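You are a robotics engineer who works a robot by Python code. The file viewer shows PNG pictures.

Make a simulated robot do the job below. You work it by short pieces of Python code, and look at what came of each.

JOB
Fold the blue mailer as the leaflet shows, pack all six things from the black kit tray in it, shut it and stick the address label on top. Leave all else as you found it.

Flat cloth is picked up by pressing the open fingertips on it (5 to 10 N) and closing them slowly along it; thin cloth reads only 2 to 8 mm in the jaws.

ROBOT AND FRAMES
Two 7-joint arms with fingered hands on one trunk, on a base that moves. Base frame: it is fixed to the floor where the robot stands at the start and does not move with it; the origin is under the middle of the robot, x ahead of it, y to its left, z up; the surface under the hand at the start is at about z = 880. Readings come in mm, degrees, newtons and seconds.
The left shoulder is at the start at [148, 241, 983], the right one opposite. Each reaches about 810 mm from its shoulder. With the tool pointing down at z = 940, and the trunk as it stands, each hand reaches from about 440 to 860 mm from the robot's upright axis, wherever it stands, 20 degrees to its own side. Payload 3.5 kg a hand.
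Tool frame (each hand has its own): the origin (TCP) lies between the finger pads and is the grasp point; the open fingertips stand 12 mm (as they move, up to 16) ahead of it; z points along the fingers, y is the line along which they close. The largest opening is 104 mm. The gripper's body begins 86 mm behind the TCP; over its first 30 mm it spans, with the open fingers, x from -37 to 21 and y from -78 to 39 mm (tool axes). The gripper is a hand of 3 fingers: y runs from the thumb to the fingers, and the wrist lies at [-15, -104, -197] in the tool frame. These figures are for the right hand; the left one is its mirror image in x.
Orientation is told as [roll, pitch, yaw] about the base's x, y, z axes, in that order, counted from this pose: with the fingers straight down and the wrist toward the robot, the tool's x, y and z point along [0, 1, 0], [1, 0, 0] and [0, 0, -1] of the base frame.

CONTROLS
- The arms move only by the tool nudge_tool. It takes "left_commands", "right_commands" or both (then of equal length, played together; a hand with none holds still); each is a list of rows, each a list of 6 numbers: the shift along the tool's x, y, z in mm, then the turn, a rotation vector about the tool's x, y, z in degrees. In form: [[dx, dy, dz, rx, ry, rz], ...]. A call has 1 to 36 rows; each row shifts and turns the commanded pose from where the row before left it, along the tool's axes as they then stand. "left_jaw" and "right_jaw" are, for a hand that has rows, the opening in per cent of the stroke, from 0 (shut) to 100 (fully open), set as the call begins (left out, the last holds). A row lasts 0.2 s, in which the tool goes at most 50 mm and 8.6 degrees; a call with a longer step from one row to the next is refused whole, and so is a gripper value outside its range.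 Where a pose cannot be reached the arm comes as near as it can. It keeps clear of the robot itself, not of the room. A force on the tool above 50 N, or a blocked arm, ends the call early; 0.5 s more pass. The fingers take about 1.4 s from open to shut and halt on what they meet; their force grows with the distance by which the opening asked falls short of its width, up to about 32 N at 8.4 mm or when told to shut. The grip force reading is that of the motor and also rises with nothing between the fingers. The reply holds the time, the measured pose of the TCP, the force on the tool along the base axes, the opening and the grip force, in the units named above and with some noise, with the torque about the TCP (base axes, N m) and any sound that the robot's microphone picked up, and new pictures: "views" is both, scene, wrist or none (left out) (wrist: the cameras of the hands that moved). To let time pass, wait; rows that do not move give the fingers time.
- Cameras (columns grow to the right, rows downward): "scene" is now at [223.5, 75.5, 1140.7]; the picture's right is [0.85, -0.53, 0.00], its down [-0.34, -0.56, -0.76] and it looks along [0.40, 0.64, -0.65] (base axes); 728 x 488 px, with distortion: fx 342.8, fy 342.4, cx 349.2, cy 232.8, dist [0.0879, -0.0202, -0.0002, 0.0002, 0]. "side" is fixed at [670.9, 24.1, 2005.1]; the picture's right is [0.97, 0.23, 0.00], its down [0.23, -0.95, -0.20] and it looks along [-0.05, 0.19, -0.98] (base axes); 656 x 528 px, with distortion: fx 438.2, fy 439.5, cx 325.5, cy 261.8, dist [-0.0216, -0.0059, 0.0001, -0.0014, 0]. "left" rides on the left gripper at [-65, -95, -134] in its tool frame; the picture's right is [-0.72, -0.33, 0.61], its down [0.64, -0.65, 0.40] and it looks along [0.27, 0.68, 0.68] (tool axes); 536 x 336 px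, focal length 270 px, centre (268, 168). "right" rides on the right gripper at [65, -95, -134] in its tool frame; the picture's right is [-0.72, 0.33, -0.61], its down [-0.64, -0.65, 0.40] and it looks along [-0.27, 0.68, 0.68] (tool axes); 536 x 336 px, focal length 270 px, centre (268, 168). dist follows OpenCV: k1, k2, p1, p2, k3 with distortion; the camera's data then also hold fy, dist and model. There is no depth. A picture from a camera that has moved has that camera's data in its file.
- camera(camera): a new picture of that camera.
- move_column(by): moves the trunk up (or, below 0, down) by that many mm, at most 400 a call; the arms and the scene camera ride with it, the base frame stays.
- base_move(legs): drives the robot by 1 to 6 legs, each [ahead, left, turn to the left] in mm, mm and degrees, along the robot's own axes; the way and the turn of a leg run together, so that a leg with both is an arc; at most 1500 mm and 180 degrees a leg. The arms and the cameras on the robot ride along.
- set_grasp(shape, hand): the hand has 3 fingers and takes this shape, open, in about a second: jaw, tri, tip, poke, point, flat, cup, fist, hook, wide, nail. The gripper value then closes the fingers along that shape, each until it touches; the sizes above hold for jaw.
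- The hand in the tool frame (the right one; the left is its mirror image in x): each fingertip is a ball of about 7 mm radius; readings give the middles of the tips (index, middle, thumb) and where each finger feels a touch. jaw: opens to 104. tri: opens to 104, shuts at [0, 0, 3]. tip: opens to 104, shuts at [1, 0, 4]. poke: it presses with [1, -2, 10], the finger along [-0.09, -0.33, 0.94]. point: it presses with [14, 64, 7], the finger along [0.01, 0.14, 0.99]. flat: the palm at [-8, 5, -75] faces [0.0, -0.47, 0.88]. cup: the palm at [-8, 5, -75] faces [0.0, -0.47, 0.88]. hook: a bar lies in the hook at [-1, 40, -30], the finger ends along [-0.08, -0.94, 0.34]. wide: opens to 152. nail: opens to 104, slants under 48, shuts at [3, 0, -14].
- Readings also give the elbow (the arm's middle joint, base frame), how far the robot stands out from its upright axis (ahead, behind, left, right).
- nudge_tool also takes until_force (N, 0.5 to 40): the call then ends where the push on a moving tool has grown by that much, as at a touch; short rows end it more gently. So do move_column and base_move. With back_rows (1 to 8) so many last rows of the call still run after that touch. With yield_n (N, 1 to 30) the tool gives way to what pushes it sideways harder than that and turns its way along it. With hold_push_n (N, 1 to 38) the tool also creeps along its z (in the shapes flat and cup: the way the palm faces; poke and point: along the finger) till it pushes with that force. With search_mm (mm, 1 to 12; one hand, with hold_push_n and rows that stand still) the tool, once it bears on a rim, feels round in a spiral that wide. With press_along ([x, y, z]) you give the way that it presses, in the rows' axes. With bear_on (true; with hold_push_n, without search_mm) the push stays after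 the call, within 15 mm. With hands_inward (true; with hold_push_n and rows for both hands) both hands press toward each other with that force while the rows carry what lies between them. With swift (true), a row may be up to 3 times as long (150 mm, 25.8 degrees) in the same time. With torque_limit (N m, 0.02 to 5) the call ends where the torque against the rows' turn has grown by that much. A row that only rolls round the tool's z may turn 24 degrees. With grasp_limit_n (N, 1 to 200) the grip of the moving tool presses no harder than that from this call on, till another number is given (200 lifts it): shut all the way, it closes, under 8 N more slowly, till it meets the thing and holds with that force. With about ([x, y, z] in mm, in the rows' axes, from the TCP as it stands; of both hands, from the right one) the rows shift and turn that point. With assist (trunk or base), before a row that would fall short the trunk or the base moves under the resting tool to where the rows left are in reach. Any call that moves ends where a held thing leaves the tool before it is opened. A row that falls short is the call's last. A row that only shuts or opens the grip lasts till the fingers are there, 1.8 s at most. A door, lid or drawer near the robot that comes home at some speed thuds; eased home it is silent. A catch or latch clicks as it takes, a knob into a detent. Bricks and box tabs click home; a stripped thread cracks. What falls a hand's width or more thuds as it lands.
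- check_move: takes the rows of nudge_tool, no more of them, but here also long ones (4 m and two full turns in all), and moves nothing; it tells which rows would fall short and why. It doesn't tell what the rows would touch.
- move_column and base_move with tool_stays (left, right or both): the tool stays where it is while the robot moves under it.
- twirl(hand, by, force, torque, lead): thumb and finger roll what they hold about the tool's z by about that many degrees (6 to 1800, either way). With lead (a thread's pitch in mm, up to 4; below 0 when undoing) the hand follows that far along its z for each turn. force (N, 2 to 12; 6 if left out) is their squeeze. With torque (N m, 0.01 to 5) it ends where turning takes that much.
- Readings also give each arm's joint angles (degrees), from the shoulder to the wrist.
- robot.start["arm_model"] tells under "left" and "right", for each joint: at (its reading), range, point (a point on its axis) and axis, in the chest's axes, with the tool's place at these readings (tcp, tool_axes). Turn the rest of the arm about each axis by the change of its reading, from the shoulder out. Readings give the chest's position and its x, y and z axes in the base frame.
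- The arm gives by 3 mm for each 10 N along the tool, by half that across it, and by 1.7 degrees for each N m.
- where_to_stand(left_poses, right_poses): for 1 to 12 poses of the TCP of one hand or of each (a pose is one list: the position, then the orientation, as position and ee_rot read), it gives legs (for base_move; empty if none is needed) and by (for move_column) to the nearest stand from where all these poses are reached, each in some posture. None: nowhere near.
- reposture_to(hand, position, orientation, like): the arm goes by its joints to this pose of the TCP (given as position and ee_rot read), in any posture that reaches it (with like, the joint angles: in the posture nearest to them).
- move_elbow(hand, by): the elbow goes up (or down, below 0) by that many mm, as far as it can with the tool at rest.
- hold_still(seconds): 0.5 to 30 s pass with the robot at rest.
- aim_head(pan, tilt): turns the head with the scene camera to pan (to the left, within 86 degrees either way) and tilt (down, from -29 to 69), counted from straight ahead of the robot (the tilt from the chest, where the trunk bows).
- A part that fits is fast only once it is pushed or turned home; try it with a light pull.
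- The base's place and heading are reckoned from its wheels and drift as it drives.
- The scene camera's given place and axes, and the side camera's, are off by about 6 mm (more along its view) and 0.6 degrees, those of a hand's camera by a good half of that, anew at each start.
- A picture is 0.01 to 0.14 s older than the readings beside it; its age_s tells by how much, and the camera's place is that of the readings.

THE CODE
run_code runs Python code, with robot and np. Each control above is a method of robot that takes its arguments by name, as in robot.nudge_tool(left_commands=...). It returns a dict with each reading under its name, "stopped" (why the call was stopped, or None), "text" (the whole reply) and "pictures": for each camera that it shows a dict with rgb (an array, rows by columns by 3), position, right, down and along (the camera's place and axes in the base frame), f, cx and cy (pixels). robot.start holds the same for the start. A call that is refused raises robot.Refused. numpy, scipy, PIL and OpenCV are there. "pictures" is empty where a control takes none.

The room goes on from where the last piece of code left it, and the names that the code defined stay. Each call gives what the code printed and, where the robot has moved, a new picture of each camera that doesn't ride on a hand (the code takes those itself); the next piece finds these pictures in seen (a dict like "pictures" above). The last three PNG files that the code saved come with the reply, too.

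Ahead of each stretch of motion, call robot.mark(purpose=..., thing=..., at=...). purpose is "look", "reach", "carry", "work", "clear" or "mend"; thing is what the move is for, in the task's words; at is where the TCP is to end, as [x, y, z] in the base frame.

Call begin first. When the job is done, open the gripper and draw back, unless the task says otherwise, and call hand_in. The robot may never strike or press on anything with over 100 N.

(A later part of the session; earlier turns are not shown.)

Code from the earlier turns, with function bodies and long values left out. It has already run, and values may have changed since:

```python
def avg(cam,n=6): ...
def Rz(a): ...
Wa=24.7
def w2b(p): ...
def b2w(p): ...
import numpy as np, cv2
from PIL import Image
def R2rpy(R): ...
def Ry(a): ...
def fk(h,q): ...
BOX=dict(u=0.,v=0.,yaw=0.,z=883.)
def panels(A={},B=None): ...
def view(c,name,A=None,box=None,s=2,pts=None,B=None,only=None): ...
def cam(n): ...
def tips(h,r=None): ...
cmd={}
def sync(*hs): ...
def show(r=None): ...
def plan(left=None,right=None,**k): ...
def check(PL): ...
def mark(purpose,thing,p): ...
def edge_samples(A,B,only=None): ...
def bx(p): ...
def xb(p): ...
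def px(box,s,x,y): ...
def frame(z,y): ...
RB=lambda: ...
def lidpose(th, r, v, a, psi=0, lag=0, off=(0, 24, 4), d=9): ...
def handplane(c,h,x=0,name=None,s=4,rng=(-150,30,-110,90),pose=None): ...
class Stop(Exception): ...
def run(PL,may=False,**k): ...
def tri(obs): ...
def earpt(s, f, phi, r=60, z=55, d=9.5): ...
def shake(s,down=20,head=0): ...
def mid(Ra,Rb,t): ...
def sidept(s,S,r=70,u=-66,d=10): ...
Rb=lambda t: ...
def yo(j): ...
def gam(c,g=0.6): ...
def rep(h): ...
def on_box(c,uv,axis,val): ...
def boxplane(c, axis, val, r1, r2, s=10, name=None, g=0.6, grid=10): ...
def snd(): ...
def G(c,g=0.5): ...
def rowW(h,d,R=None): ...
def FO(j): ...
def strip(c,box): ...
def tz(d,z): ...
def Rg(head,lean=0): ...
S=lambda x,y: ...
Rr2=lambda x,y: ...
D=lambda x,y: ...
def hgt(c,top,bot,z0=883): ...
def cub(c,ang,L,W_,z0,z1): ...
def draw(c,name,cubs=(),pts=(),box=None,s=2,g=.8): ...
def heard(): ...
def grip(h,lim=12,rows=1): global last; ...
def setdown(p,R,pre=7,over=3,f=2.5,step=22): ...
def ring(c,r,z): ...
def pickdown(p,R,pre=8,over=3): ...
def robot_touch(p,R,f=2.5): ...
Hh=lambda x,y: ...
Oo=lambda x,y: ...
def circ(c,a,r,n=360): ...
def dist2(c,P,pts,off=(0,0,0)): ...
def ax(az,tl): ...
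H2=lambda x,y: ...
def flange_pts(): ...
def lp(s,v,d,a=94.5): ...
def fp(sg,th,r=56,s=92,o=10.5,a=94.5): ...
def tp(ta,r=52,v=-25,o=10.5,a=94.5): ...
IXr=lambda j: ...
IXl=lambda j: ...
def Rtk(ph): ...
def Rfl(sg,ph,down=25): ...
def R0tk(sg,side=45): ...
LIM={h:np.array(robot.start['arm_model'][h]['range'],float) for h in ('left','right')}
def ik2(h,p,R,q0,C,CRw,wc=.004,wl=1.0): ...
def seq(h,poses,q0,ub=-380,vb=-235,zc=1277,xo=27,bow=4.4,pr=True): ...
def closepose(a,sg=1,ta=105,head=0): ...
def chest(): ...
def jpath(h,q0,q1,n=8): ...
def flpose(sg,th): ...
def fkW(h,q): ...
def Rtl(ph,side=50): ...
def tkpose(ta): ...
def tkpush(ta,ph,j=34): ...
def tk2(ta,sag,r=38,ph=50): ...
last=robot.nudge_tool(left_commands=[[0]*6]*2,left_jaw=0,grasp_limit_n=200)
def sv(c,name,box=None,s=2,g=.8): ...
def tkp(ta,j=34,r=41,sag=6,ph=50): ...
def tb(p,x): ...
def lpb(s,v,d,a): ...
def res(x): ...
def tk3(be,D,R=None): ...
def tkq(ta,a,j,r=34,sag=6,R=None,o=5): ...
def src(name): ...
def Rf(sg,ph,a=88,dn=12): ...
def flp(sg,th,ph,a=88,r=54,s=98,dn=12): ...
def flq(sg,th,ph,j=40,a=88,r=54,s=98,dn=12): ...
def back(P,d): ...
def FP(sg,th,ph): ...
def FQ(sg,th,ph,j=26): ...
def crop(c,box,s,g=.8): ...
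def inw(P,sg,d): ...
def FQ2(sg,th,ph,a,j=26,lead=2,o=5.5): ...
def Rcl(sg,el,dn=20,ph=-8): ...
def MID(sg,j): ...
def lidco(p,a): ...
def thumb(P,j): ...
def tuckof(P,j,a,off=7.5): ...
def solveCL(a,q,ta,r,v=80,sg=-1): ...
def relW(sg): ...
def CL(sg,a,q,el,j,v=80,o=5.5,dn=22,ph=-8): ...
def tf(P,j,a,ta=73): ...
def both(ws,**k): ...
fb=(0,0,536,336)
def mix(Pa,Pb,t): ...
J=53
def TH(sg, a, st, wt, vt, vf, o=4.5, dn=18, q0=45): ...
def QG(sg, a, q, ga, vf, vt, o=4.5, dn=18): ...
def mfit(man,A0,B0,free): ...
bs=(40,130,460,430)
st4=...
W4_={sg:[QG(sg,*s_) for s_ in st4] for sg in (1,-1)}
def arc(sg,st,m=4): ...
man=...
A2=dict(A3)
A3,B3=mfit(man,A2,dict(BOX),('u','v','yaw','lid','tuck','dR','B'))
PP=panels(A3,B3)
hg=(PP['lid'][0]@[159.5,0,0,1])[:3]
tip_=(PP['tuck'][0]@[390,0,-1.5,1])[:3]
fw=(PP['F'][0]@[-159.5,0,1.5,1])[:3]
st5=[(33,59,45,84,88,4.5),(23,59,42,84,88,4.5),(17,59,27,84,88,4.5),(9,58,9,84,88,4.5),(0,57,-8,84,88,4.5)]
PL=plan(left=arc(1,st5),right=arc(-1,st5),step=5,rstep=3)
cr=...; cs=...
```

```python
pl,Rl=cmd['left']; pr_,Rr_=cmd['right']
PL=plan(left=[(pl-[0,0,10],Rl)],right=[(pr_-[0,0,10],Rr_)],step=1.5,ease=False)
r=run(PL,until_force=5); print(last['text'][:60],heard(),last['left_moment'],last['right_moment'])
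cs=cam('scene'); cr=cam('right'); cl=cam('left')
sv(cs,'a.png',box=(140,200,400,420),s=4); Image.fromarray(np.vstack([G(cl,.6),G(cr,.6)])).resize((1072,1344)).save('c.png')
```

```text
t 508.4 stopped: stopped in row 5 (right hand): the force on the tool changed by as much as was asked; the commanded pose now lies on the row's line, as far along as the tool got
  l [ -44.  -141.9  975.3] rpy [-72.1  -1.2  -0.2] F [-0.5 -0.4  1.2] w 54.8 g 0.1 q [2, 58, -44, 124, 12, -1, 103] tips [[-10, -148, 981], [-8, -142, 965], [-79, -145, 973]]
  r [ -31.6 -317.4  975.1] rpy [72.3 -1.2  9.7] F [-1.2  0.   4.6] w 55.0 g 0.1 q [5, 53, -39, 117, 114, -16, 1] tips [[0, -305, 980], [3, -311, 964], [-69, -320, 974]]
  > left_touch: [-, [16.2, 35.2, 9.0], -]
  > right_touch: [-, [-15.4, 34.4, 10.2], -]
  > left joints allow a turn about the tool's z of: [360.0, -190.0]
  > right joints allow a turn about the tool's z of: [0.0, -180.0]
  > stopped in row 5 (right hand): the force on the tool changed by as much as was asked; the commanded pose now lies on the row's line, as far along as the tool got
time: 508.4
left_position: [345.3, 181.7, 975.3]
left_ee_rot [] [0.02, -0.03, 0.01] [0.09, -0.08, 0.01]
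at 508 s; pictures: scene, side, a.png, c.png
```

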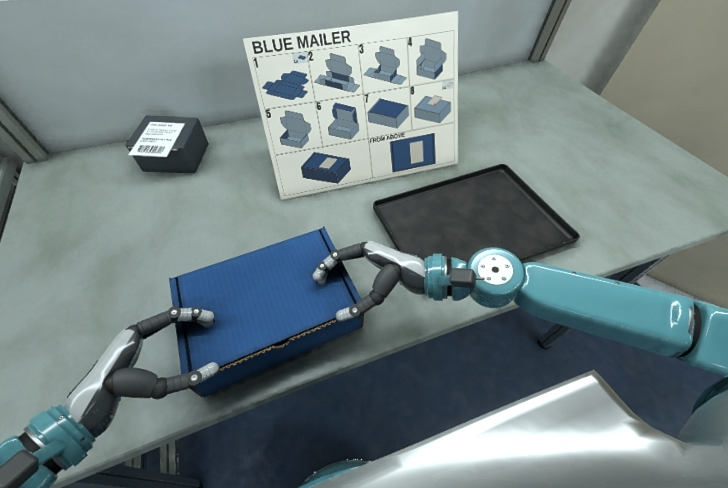

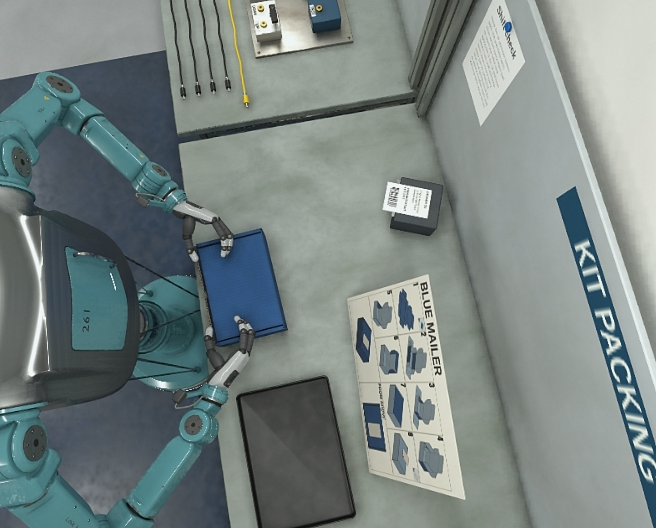

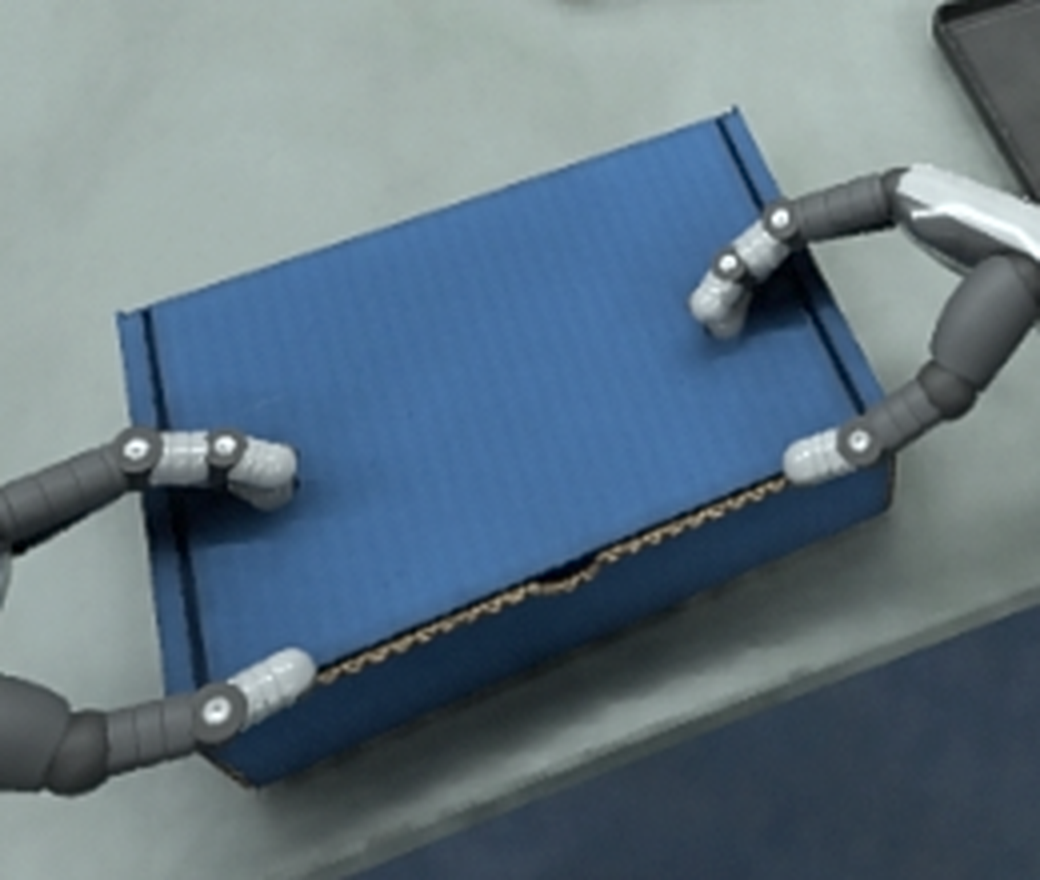

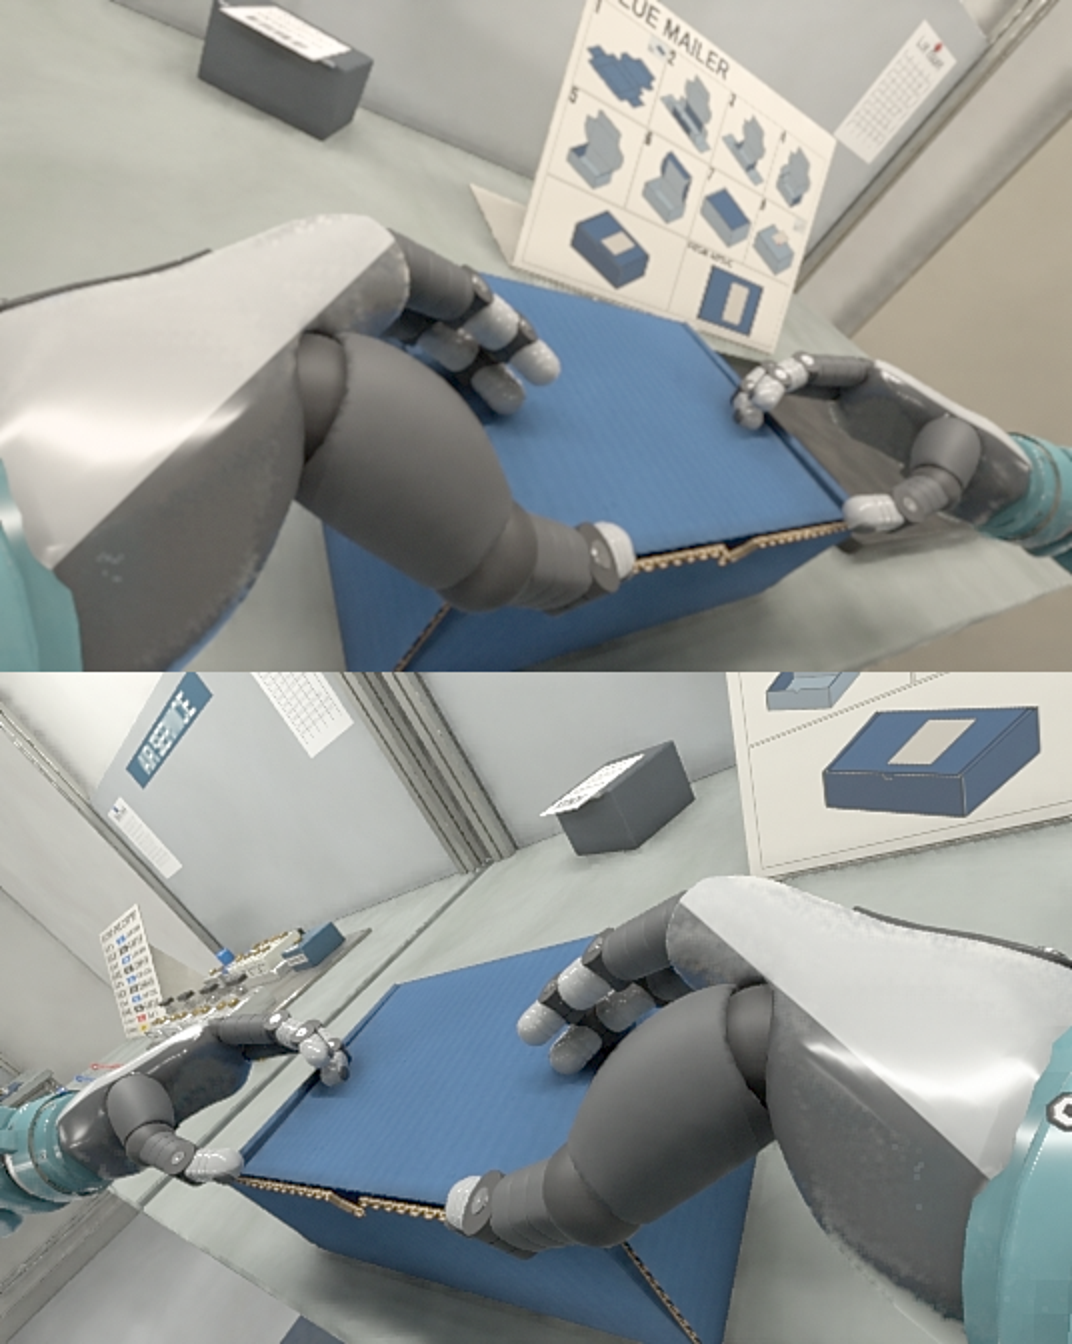

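```python
last=robot.hold_still(seconds=20); show()
cs=avg('scene',6); cd=avg('side',6); cr=avg('right',4); cl=avg('left',4)
LB=dict(cs=cs,cd=cd,cr=cr,cl=cl)
Image.fromarray(crop(cs,(115,105,220,185),10,.9)).save('a.png'); Image.fromarray(crop(cd,(370,165,455,245),11,.9)).save('b.png')
Image.fromarray(np.vstack([crop(cl,(90,0,200,75),9,.9),crop(cr,(255,25,365,100),9,.9)])).save('c.png')
```

```text
t 528.4 stopped: None
  l [ -43.8 -141.7  975.1] rpy [-72.   -1.1  -0.2] F [-0.4  0.3  0. ] w 54.5 g 0.0 q [2, 58, -44, 124, 12, -1, 103] tips [[-10, -148, 980], [-8, -142, 964], [-79, -145, 973]]
  r [ -30.4 -316.4  975.6] rpy [72.3 -1.2  9.7] F [-1.1  0.2  3.6] w 55.1 g 0.1 q [6, 53, -39, 117, 114, -16, 1] tips [[2, -304, 980], [4, -310, 964], [-67, -319, 974]]
  > left_mean force: [-0.08, -0.11, 0.42]
  > right_mean force: [-0.83, -0.43, 3.15]
  > right_touch: [-, [-14.3, 34.3, 10.7], -]
at 528 s; pictures: scene, side, a.png, b.png, c.png
```

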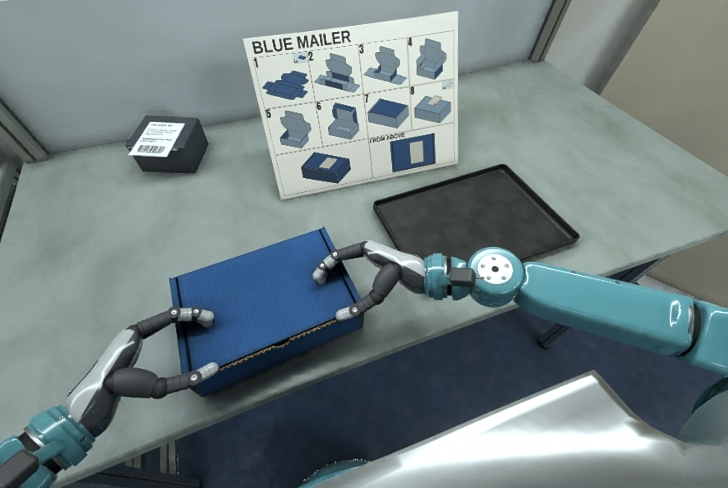

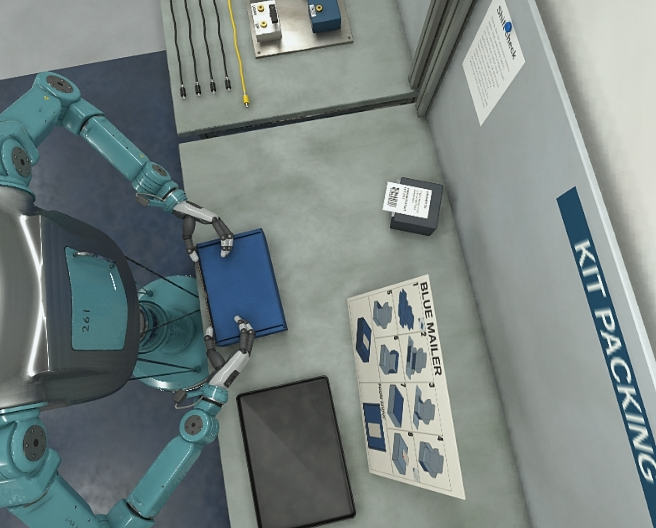

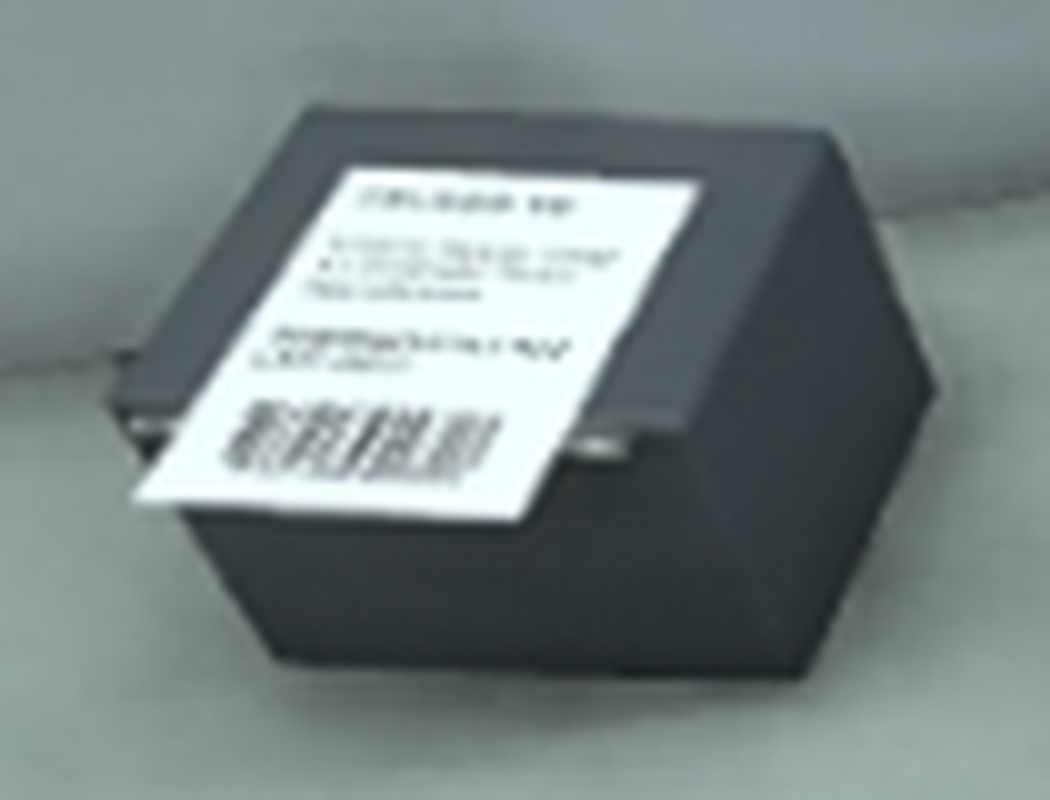

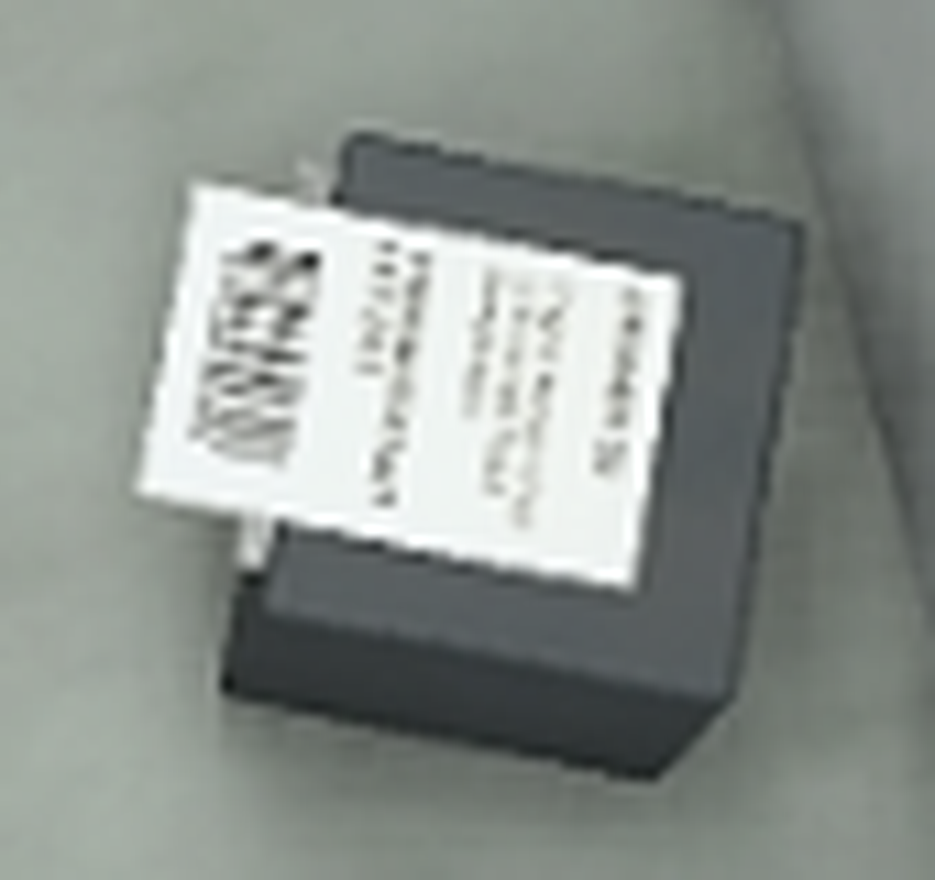

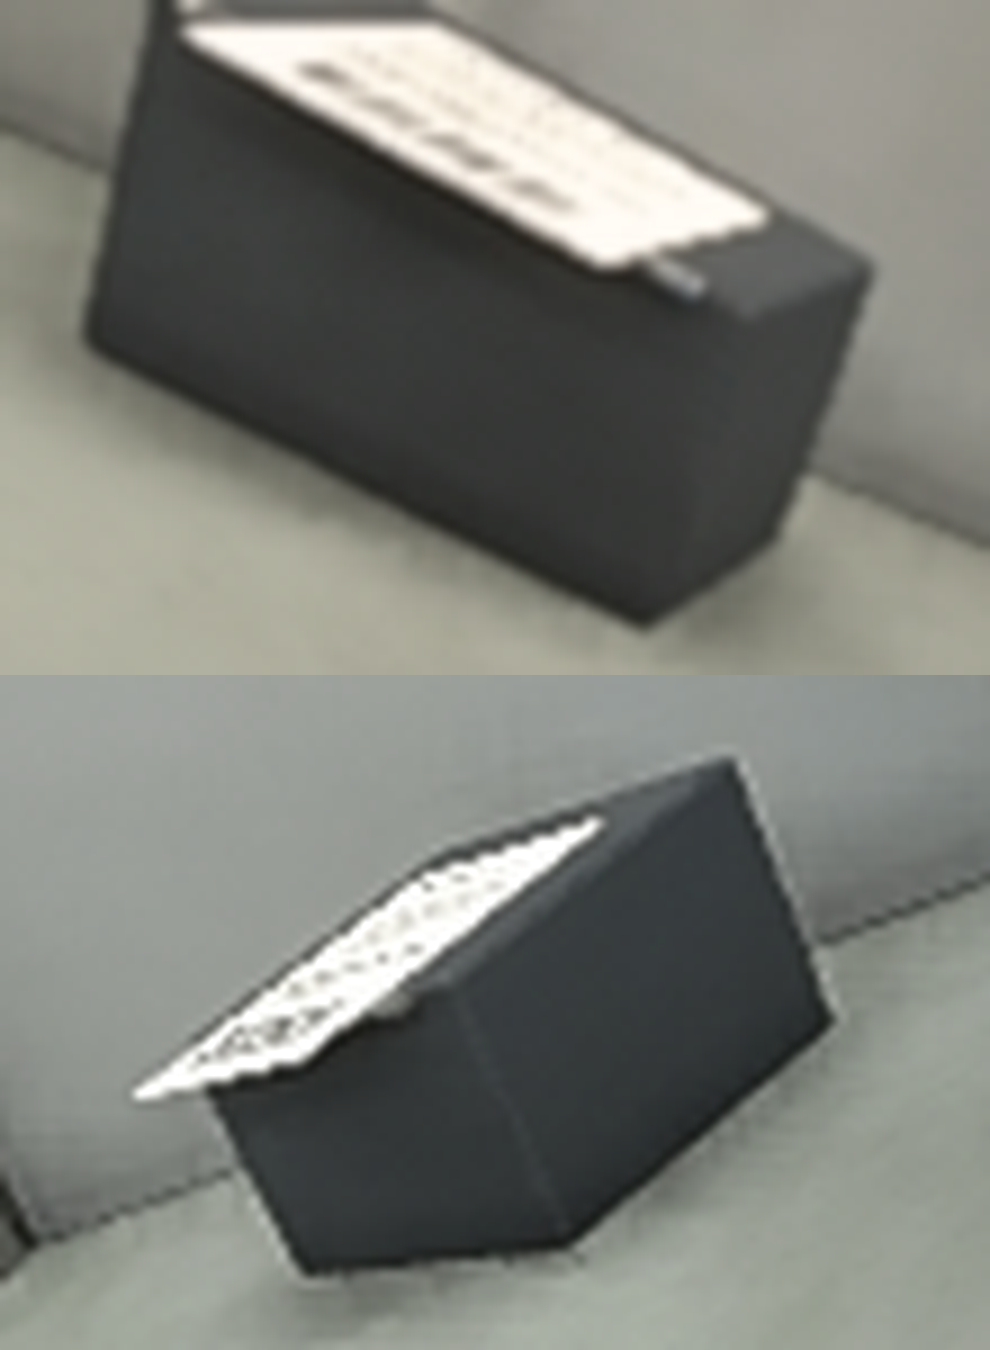

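```python
b1=(115,105,220,185); b2=(370,165,455,245); b3=(90,0,200,75); b4=(255,25,365,100)
OB={'nl':[(cs,px(b1,10,128,502)),(cd,px(b2,11,190,180)),(cl,px(b3,9,175,33)),(cr,px(b4,9,125,1100-675))],
'nr':[(cs,px(b1,10,520,522)),(cd,px(b2,11,137,492)),(cl,px(b3,9,600,270)),(cr,px(b4,9,305,1062-675))],
'fl':[(cs,px(b1,10,350,166)),(cd,px(b2,11,683,275)),(cl,px(b3,9,435,24)),(cr,px(b4,9,432,868-675))],
'fr':[(cs,px(b1,10,702,182)),(cd,px(b2,11,635,590)),(cl,px(b3,9,774,218)),(cr,px(b4,9,610,815-675))],
'top_nr':[(cs,px(b1,10,688,430)),(cd,px(b2,11,265,612)),(cl,px(b3,9,745,320)),(cr,px(b4,9,455,990-675))],
'bot_nr':[(cs,px(b1,10,805,680)),(cd,px(b2,11,222,692)),(cl,px(b3,9,645,630)),(cr,px(b4,9,570,1248-675))],
'top_fr':[(cs,px(b1,10,828,130)),(cd,px(b2,11,735,700)),(cl,px(b3,9,876,268)),(cr,px(b4,9,735,757-675))],
'bar_r':[(cs,px(b1,10,625,447)),(cd,px(b2,11,250,568)),(cl,px(b3,9,700,288)),(cr,px(b4,9,390,1010-675))]}
LP={}
for k_,o in OB.items():
    LP[k_]=tri(o); print(k_,'all',LP[k_].round(1),'s+d',tri(o[:2]).round(1),'s+r',tri([o[0],o[3]]).round(1),'l+r',tri(o[2:]).round(1),'l+d',tri(o[1:3]).round(1))
print(np.linalg.norm(LP['nl']-LP['nr']),np.linalg.norm(LP['fl']-LP['nl']),np.linalg.norm(LP['fr']-LP['nr']))
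d=(LP['fl']+LP['fr']-LP['nl']-LP['nr'])/2; print('heading',np.degrees(np.arctan2(d[1],d[0])),'slope',np.degrees(np.arcsin(d[2]/np.linalg.norm(d))))
```

```text
nl all [421.1 -30.2 954.2] s+d [419.  -35.2 958.4] s+r [424.4 -26.1 956.1] l+r [424.7 -25.1 953.2] l+d [422.4 -31.7 948.7]
nr all [ 393.8 -102.2  952.7] s+d [ 391.  -105.9  957.2] s+r [400.5 -97.  952.4] l+r [398.5 -98.4 951.4] l+d [ 394.2 -104.1  948.5]
fl all [529.1 -74.7 954.6] s+d [525.6 -78.6 958.2] s+r [538.1 -69.  954.1] l+r [539.3 -69.6 953.1] l+d [529.7 -76.4 950.2]
fr all [ 499.6 -145.6  954.6] s+d [ 497.  -149.6  958.4] s+r [ 506.4 -140.2  954.5] l+r [ 502.8 -141.8  953.8] l+d [ 501.  -148.5  950.4]
top_nr all [ 417.2 -133.8  949.7] s+d [ 413.9 -138.6  955.2] s+r [ 423.1 -129.4  949.7] l+r [ 421.8 -129.1  948.3] l+d [ 417.8 -135.8  945.6]
bot_nr all [ 416.8 -133.5  881.1] s+d [ 414.3 -137.8  886. ] s+r [ 422.  -128.8  880.7] l+r [ 419.  -129.5  879.8] l+d [ 418.  -136.   876.4]
top_fr all [ 516.9 -173.3  951.3] s+d [ 514.3 -177.4  955. ] s+r [ 524.1 -167.6  951.2] l+r [ 519.7 -169.4  950.6] l+d [ 518.7 -176.9  946.7]
bar_r all [ 413.2 -122.1  952.3] s+d [ 413.  -126.8  954.4] s+r [ 413.8 -117.8  954.1] l+r [ 411.  -117.7  952.6] l+d [ 416.1 -125.7  948.1]
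76.95706599725283 116.84647749580736 114.30148646458788
heading -22.34464729338035 slope 0.5871822689369445
at 528 s; pictures: none, as the robot has not moved
```

```python
LN=np.array([411.,-61.5,953.]); LH=-22.3
def Rlab(head,pitch=0,psi=0):
    # label frame turned by head and pitched nose-down; the hand palm-up (thumb on top), yawed by psi in the label's plane
    return Rz(head)@Ry(pitch)@Rz(psi)@frame([1,0,0],[0,0,-1])
def pickP(psi=0,back_=0,dz=0,ins=11,lat=0):
    R=Rlab(LH,0,psi); d=Rz(LH)@np.array([1.,0,0]); l=Rz(LH)@np.array([0,1.,0]); return (LN+d*(ins-back_)+l*lat+[0,0,dz]-R[:,2]*3.5,R)
def placeP(psi=0,pitch=17,dz=0,ins=11,lat=0):
    R=Rlab(BOX['yaw'],pitch,psi); L=115-ins; t=np.radians(pitch); return (bx([57.5-L*np.cos(t),-21+lat,80.5+L*np.sin(t)+dz])-R[:,2]*3.5,R)
def pose6(P): return [float(x) for x in w2b(P[0])]+[float(x) for x in R2rpy(Rz(Wa)@P[1])]
print(Ry(17)@[1,0,0]); C,CR=chest(); print('shoulder',(CR@fk('left',np.array(last['left_joint angles']))[2][1]+C).round(), b2w(list(last['robot x, y, heading'][:2])+[0]),last['robot x, y, heading'])
for psi in (0,-20):
    r_=robot.where_to_stand(left_poses=[pose6(pickP(psi)),pose6(placeP(psi))]); print(psi,r_['text'])
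def seq2(h,poses,q0,ub,vb,hd,zc=1280):
    C=np.array([ub,vb,zc])+Rz(hd)@[25,0,0]; CRw=Rz(hd)@Ry(4.4); q=np.array(q0,float)
    for p,R in poses:
        q,e=ik2(h,p,R,q,C,CRw); pts=fk(h,q)[2]; print(np.round(q).astype(int),round(e,1),'elbow(chest)',np.round(pts[3]).astype(int),'wrist(chest)',np.round(pts[5]).astype(int))
for psi,ub,vb,hd in ((0,-430,-235,-28),(-15,-410,-235,-28),(0,-400,-235,-18)):
    print(psi,ub,vb,hd); seq2('left',[pickP(psi,150,80),pickP(psi),mix(pickP(psi,0,60),placeP(psi,17,50),.5),placeP(psi)],[40,50,-40,70,60,-10,130],ub,vb,hd)
```

```text
[ 0.95630476  0.         -0.2923717 ]
shoulder [-336.    6. 1282.] [-381.60499072 -237.13582828    0.        ] [78.4, -45.9, 25.0]
code216:12: UserWarning: Gimbal lock detected. Setting third angle to zero since it is not possible to uniquely determine all angles.
  r_=robot.where_to_stand(left_poses=[pose6(pickP(psi)),pose6(placeP(psi))]); print(psi,r_['text'])
0 legs: [[0.0, 75.0, 0.0], [0.0, 0.0, -15.0]]
by: -200.0
-20 legs: [[0.0, 75.0, 0.0], [0.0, 0.0, -15.0]]
by: -200.0
0 -430 -235 -28
[-36 115  -7 103 155  21 143] 0.0 elbow(chest) [115 516  82] wrist(chest) [ 310  499 -119]
[-65 140   6  73 154   9 171] 65.0 elbow(chest) [243 433  70] wrist(chest) [ 439  482 -123]
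[-46 146  -5 123 163  41 171] 46.7 elbow(chest) [220 409 153] wrist(chest) [ 309  358 -108]
[-65 146  11 143 163  63 171] 123.7 elbow(chest) [263 402  80] wrist(chest) [ 202  257 -151]
-15 -410 -235 -28
[ -3  96 -27  99 127  -3 143] 0.0 elbow(chest) [ 46 542  18] wrist(chest) [ 290  542 -121]
[ 44  45 -25  42  91 -37 129] 0.0 elbow(chest) [ 192  446 -141] wrist(chest) [ 445  557 -189]
[ 16  -6  24 127   8 -93 162] 0.0 elbow(chest) [ 126  220 -283] wrist(chest) [301 333 -97]
[-18 -22 -15 143 -28 -87 171] 60.2 elbow(chest) [ -38  118 -271] wrist(chest) [ 199  152 -127]
0 -400 -235 -18
[ 25   6  31 103  24 -80 147] 0.0 elbow(chest) [ 169  286 -260] wrist(chest) [ 363  426 -115]
[ 53   4  42  45  12 -47 128] 0.0 elbow(chest) [ 272  283 -163] wrist(chest) [ 518  415 -183]
[ 19 -19   8 119 -18 -85 171] 0.0 elbow(chest) [ 139  146 -262] wrist(chest) [350 217 -92]
[-21 -22 -26 143 -33 -86 171] 83.8 elbow(chest) [ -53  114 -265] wrist(chest) [ 185  117 -118]
at 528 s; pictures: scene, side
```

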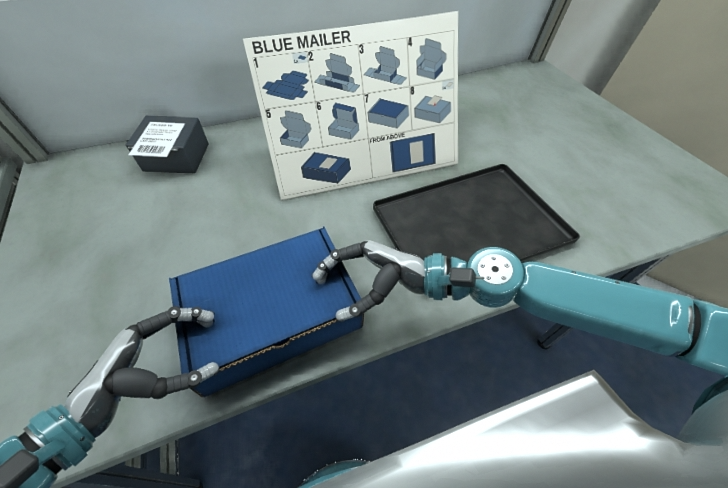

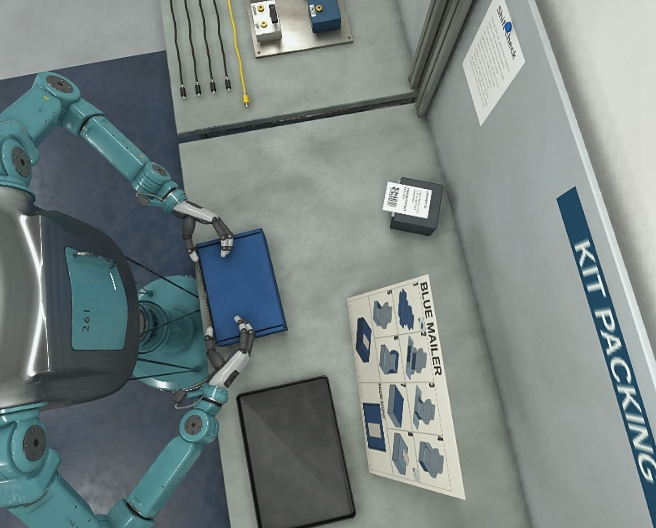

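```python
rng=np.random.default_rng(0)
def allik(h,P,ub,vb,hd,zc=1280,n=14):
    C=np.array([ub,vb,zc])+Rz(hd)@[25,0,0]; CRw=Rz(hd)@Ry(4.4); lo,hi=LIM[h].T; out=[]
    for i in range(n):
        q0=np.array([rng.uniform(-20,60),rng.uniform(10,90),rng.uniform(-60,40),rng.uniform(50,130),rng.uniform(-150,150),rng.uniform(-90,90),rng.uniform(-160,160)])
        q,e=ik2(h,P[0],P[1],q0,C,CRw,wc=.0005)
        if e<1 and not any(np.abs(q-o).max()<25 for o in out): out.append(q)
    return out
def Rlab2(head,pitch,psi,gp):
    # thumb below; hand pitched down by gp against the label's plane
    return Rz(head)@Ry(pitch)@Rz(psi)@Ry(gp)@frame([1,0,0],[0,0,1])
for nm,ub,vb,hd in (('now',-382,-237,0),('turn',-400,-237,-25),('back',-500,-237,-10)):
    for psi in (0,-25):
        print('==',nm,psi,'palm-up pick',[list(np.round(q).astype(int)) for q in allik('left',pickP(psi),ub,vb,hd)].__repr__().replace('np.int64','').replace('(','').replace(')',''))
        print('         place',[list(np.round(q).astype(int)) for q in allik('left',placeP(psi),ub,vb,hd)].__repr__().replace('np.int64','').replace('(','').replace(')',''))
print(robot.start['chest position'],robot.start['chest axes'])
```

```text
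== now 0 palm-up pick []
         place [[-1, -18, -55, 119, 135, 102, 36], [10, -11, -60, 119, -36, -110, -134], [92, -7, -114, 119, -130, 97, 136]]
== now -25 palm-up pick []
         place [[-4, -8, -45, 134, 161, 94, 15], [83, 14, -112, 134, -154, 86, 112], [74, 17, -105, 134, 23, -90, -77]]
== turn 0 palm-up pick [[52, 3, 59, 58, 7, -55, 119], [86, 49, -130, 57, 151, 5, 145], [79, 52, -114, 58, 35, -5, -109], [54, 52, -64, 57, -120, 19, 16]]
         place [[102, 7, -126, 134, 58, -94, -17], [-8, -14, -40, 134, 127, 104, 38], [-4, -9, -42, 134, -49, -109, -138], [95, 11, -121, 134, -126, 101, 158]]
== turn -25 palm-up pick []
         place []
== back 0 palm-up pick []
         place [[93, 11, -113, 111, -132, 87, 124], [16, -14, -36, 111, 147, 102, 37], [90, 12, -110, 111, 46, -90, -59]]
== back -25 palm-up pick []
         place [[77, 32, -100, 124, -151, 75, 94], [4, -22, -17, 124, 163, 90, -3], [71, 33, -93, 124, 28, -78, -91]]
[129.0, -1.5, 990.0] [[0.933, 0.0, -0.36], [0.0, 1.0, 0.0], [0.36, 0.0, 0.933]]
at 528 s; pictures: none, as the robot has not moved
```

```python
def pick2(psi=0,back_=0,dz=0,ins=11,lat=0,gp=30):
    R=Rlab2(LH,0,psi,gp); d=Rz(LH)@np.array([1.,0,0]); l=Rz(LH)@np.array([0,1.,0]); return (LN+d*(ins-back_)+l*lat+[0,0,dz]-R[:,2]*3.5,R)
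def place2(psi=0,pitch=20,dz=0,ins=11,lat=0):
    R=Rlab2(BOX['yaw'],pitch,psi,0); L=115-ins; t=np.radians(pitch); return (bx([57.5-L*np.cos(t),-21+lat,80.5+L*np.sin(t)+dz])-R[:,2]*3.5,R)
def emu(P,ub,vb,hd):
    x_,y_,h_=last['robot x, y, heading']; c0=b2w([x_,y_,0]); Q=Rz(h_-Wa-hd); return (c0+Q@(P[0]-[ub,vb,0]),Q@P[1])
sync()
for psi,ub,vb,hd in ((0,-382,-237,-28),(-15,-382,-237,-33)):
    print('pick',psi,hd); Ws=[(cmd['left'][0]+[0,60,60],cmd['left'][1])]+[emu(P,ub,vb,hd) for P in (pick2(psi,150,80),pick2(psi,40),pick2(psi),pick2(psi,30,70))]
    check(plan(left=Ws,step=40,rstep=8)); seq2('left',[pick2(psi)],[30,40,-20,60,-30,20,-30],ub,vb,hd)
for psi,ub,vb,hd in ((0,-500,-237,0),(0,-540,-300,0),(-15,-480,-237,0),(-15,-520,-237,0),(-15,-500,-237,-15),(0,-560,-237,-20)):
    print('place',psi,ub,vb,hd); Ws=[(cmd['left'][0]+[0,60,60],cmd['left'][1])]+[emu(P,ub,vb,hd) for P in (place2(psi,30,80),place2(psi))]+[emu(back(place2(psi),35),ub,vb,hd)]
    check(plan(left=Ws,step=30,rstep=8)); seq2('left',[place2(psi)],[0,30,-20,110,-30,20,-30],ub,vb,hd)
```

```text
pick 0 -28
check(24 rows): every row is in reach
[26 37 -9 48  9 27 29] 0.0 elbow(chest) [ 153  419 -206] wrist(chest) [ 400  521 -287]
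pick -15 -33
check(23 rows): every row is in reach
[ 34  44 -14  25  -6  52  50] 0.0 elbow(chest) [ 167  445 -169] wrist(chest) [ 354  613 -291]
place 0 -500 -237 0
check(22 rows): every row is in reach
[ 10  -1 -54  90  76  59 -84] 0.0 elbow(chest) [  87  212 -294] wrist(chest) [ 251  -15 -291]
place 0 -540 -300 0
check(22 rows): every row is in reach
[ 10   4 -45  93  78  50 -81] 0.0 elbow(chest) [  91  244 -295] wrist(chest) [ 291   48 -288]
place -15 -480 -237 0
check(21 rows): every row is in reach
[  3   5 -49  99  70  42 -71] 0.0 elbow(chest) [  53  247 -301] wrist(chest) [ 237   37 -296]
place -15 -520 -237 0
check(21 rows): every row is in reach
[  9   4 -48  93  74  42 -69] 0.0 elbow(chest) [  87  243 -295] wrist(chest) [ 277   37 -293]
place -15 -500 -237 -15
check(22 rows): left hand would fall short: row 9, 10, 11, 12 (row 9: joint 4 at its end (1 is at the shoulder); short by 10.0 mm and 6.0 degrees; another posture of the arm reaches the last pose; with assist the robot looks for a place from which the rows are in reach)
[ -5  10 -37 107  71  47 -72] 0.0 elbow(chest) [  19  276 -301] wrist(chest) [ 239  103 -296]
place 0 -560 -237 -20
check(24 rows): left hand would fall short: row 9, 10, 11, 12 (row 9: joint 4 at its end (1 is at the shoulder); short by 10.0 mm and 6.0 degrees; another posture of the arm reaches the last pose; with assist the robot looks for a place from which the rows are in reach)
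[  5   6 -35  98  78  60 -85] 0.0 elbow(chest) [  68  254 -299] wrist(chest) [ 297   93 -288]
at 528 s; pictures: scene, side
```

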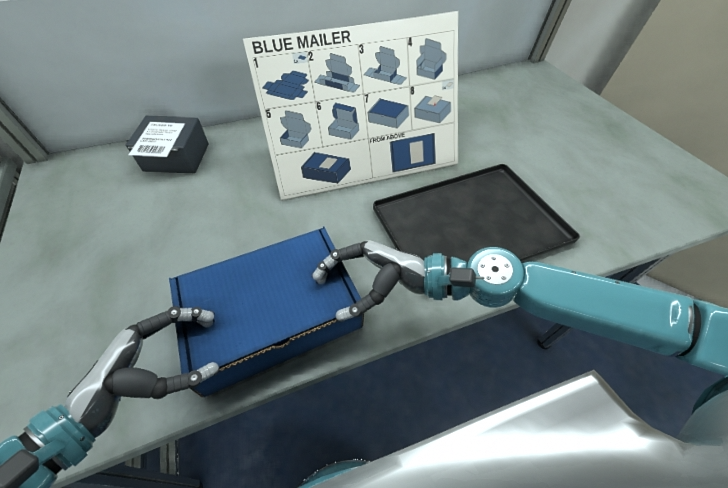

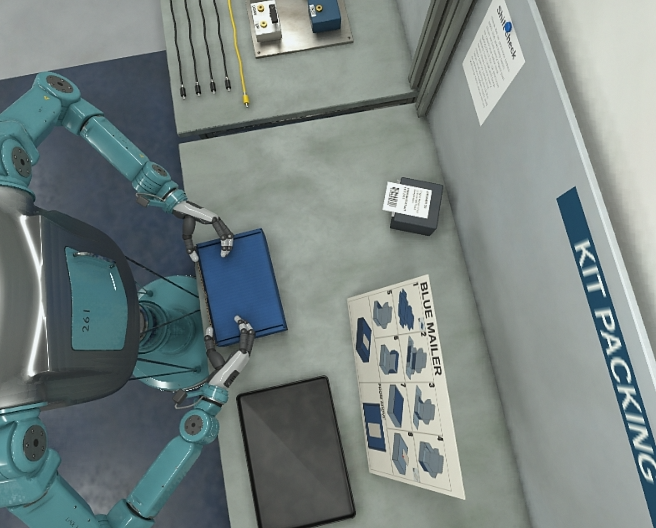

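```python
pl,Rl=cmd['left']; pr_,Rr_=cmd['right']
PL=plan(left=[(pl+[0,4,22],Rl)],right=[(pr_+[0,-4,22],Rr_)],step=5)
mark('clear','lid of the mailer',pr_+[0,-4,22])
r=run(PL); print(heard())
cs=cam('scene'); cr=cam('right'); cl=cam('left')
sv(cs,'a.png',box=(140,200,400,420),s=4); Image.fromarray(np.vstack([G(cl,.6),G(cr,.6)])).resize((1072,1344)).save('c.png')
```

```text
t 530.1 stopped: None
  l [ -43.2 -138.9  996.5] rpy [-71.9  -0.9  -0.2] F [0.5 0.3 0.4] w 54.5 g 0.0 q [2, 60, -42, 128, 13, -3, 104] tips [[-9, -145, 1002], [-8, -139, 986], [-78, -142, 995]]
  r [ -30.  -320.8  996.9] rpy [72.3 -1.   9.7] F [-0.2 -0.4 -0.5] w 54.9 g 0.1 q [9, 58, -42, 121, 112, -13, 7] tips [[2, -309, 1002], [4, -315, 986], [-67, -324, 996]]
  > left joints allow a turn about the tool's z of: [360.0, -190.0]
  > right joints allow a turn about the tool's z of: [0.0, -180.0]
[]
at 530 s; pictures: scene, side, a.png, c.png
```

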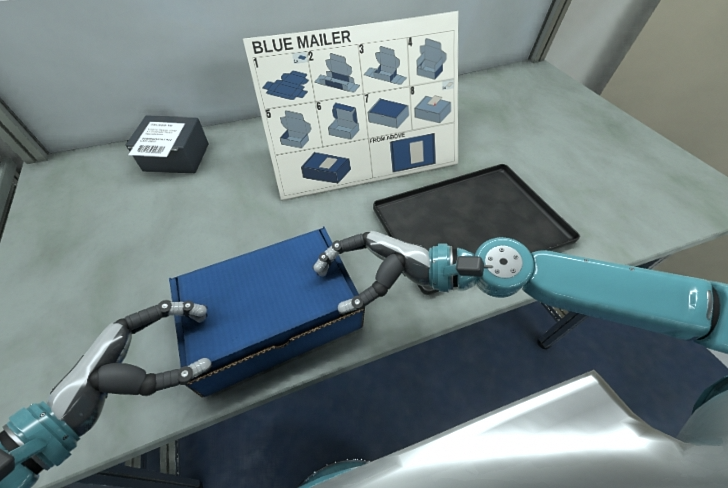

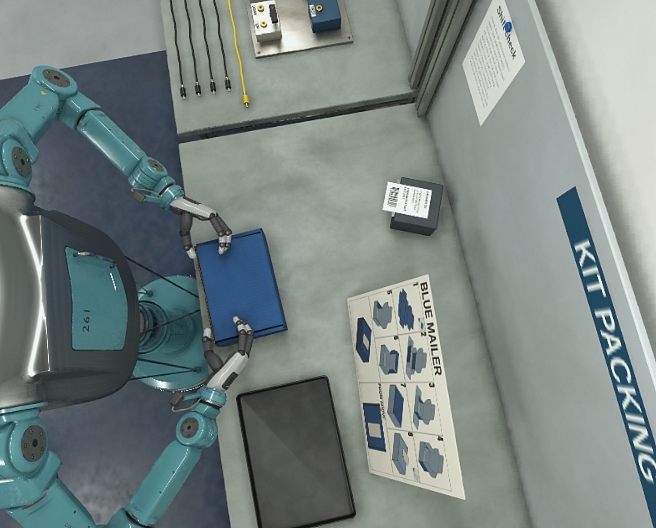

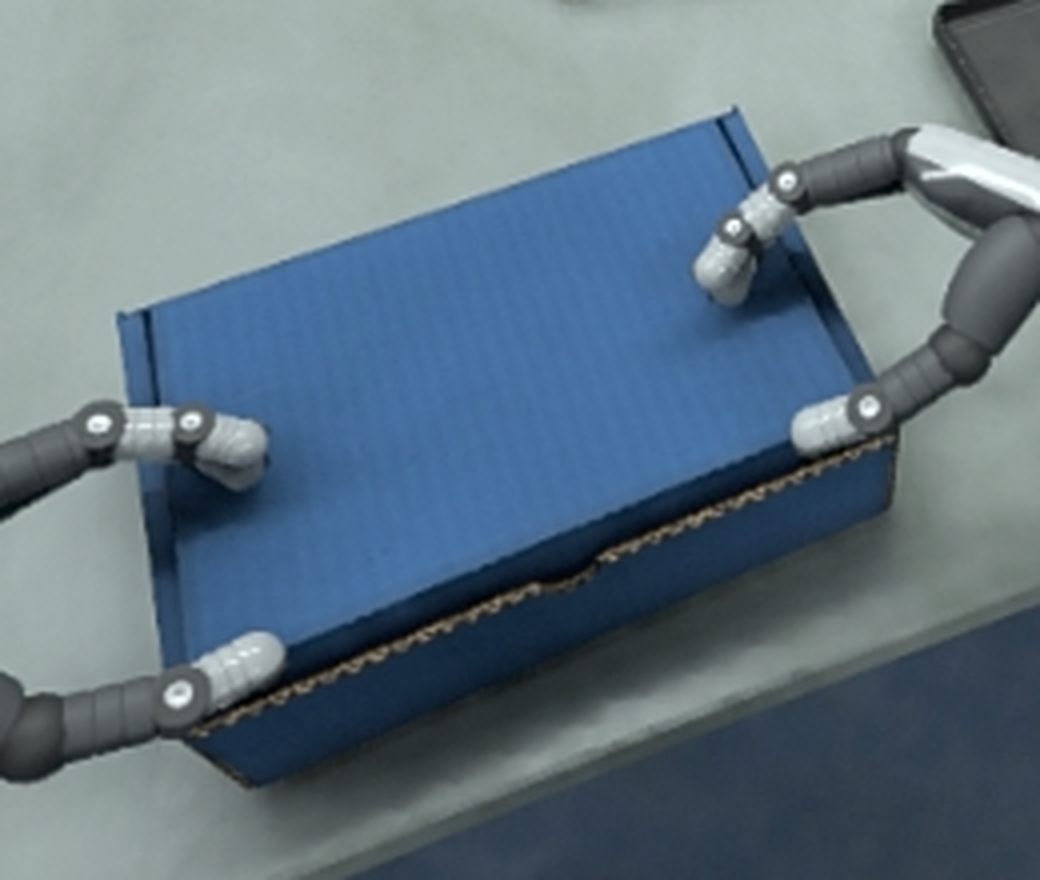

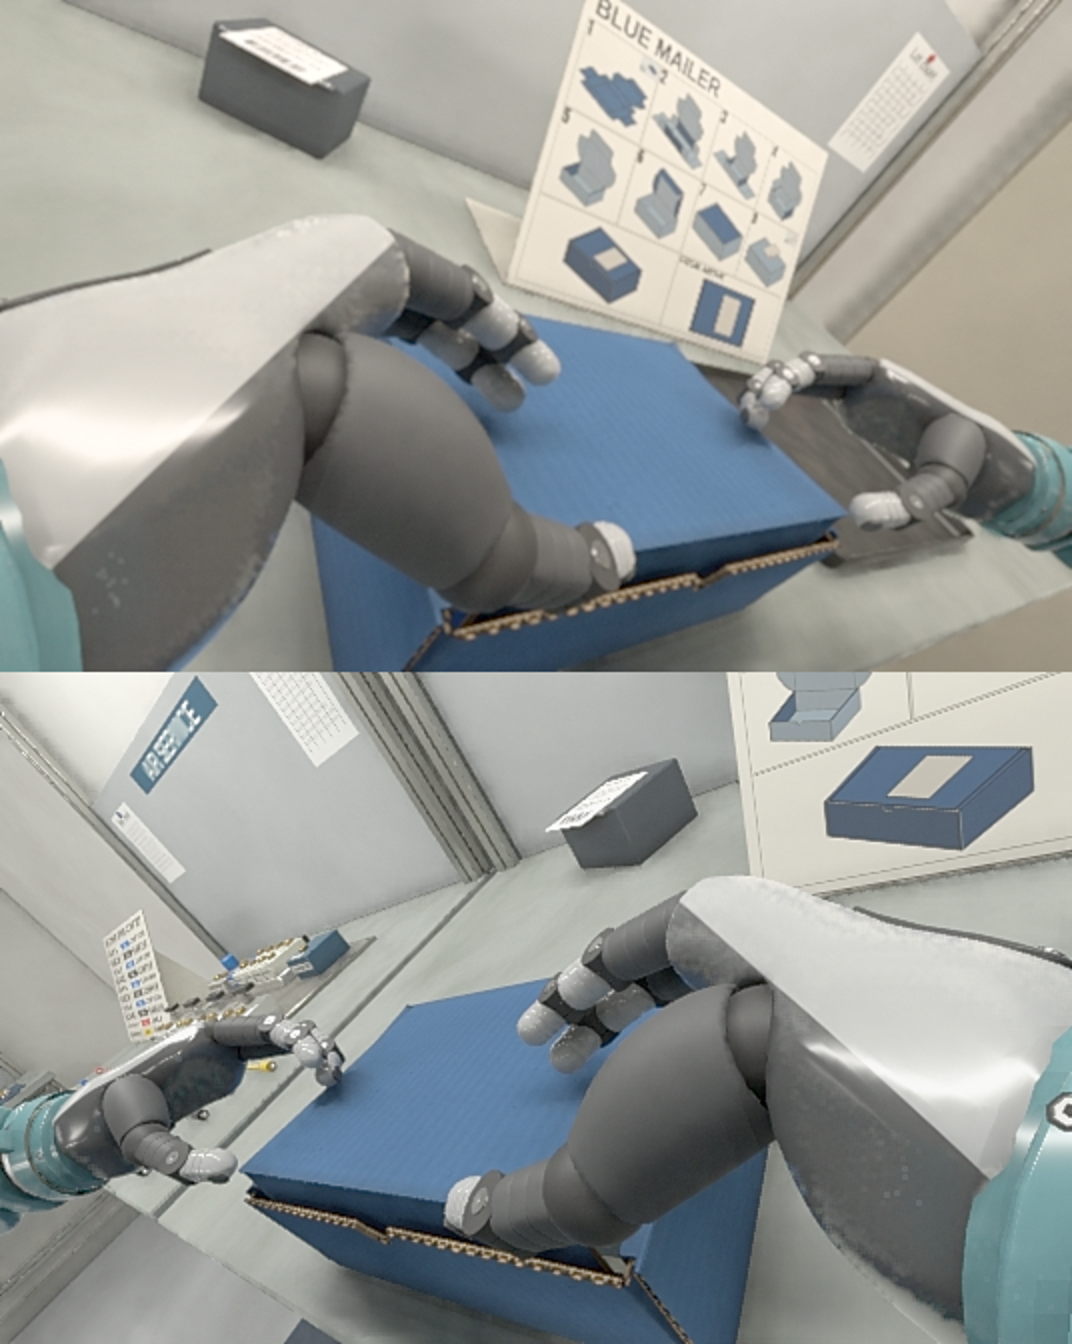

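```python
def lidang(cs,cr,ptsS,ptsR,bs,s_):
    pass
bs=(140,200,400,420)
man=[(cr,'lid',(318,114),px(fb,2,244,1168-672)),(cr,'F',(-159.5,122),px(fb,2,249,1196-672)),(cr,'F',(-159.5,-122),px(fb,2,627,1283-672)),(cr,'B',(159.5,122),px(fb,2,408,1006-672)),(cs,'B',(159.5,122),px(bs,4,119,313)),(cs,'B',(159.5,-122),px(bs,4,737,106)),(cs,'F',(-159.5,122),px(bs,4,190,735)),(cs,'F',(-159.5,-122),px(bs,4,897,436))]
A2=dict(A3); A2.update(lid=84,tuck=88,B=89,F=89.5,dL=88,dR=88)
A3,B3=mfit(man,A2,dict(BOX),('u','v','yaw','lid','B'))
print('a',180-A3['B']-A3['lid'])
cr0=cr; cl0=cl
last=robot.hold_still(seconds=6); cr=cam('right'); cl=cam('left'); cs=cam('scene')
Image.fromarray(np.vstack([crop(cr0,(100,215,340,325),4,.6),crop(cr,(100,215,340,325),4,.6)])).save('b.png')
view(cs,'a.png',A3,bs,4,B=B3,only=['lid','F','B'])
```

```text
{'u': 12.6, 'v': -227.9, 'yaw': 4.1, 'lid': 87.9, 'B': 87.0} [-0.7  0.6 -3.1  0.7 -0.6 -0.6  1.4 -1.7  4.2 -1.  -0.9  1.2  0.8 -0.7
 -0.  -0.1]
a 5.108506678277195
at 536 s; pictures: scene, side, b.png, a.png
```

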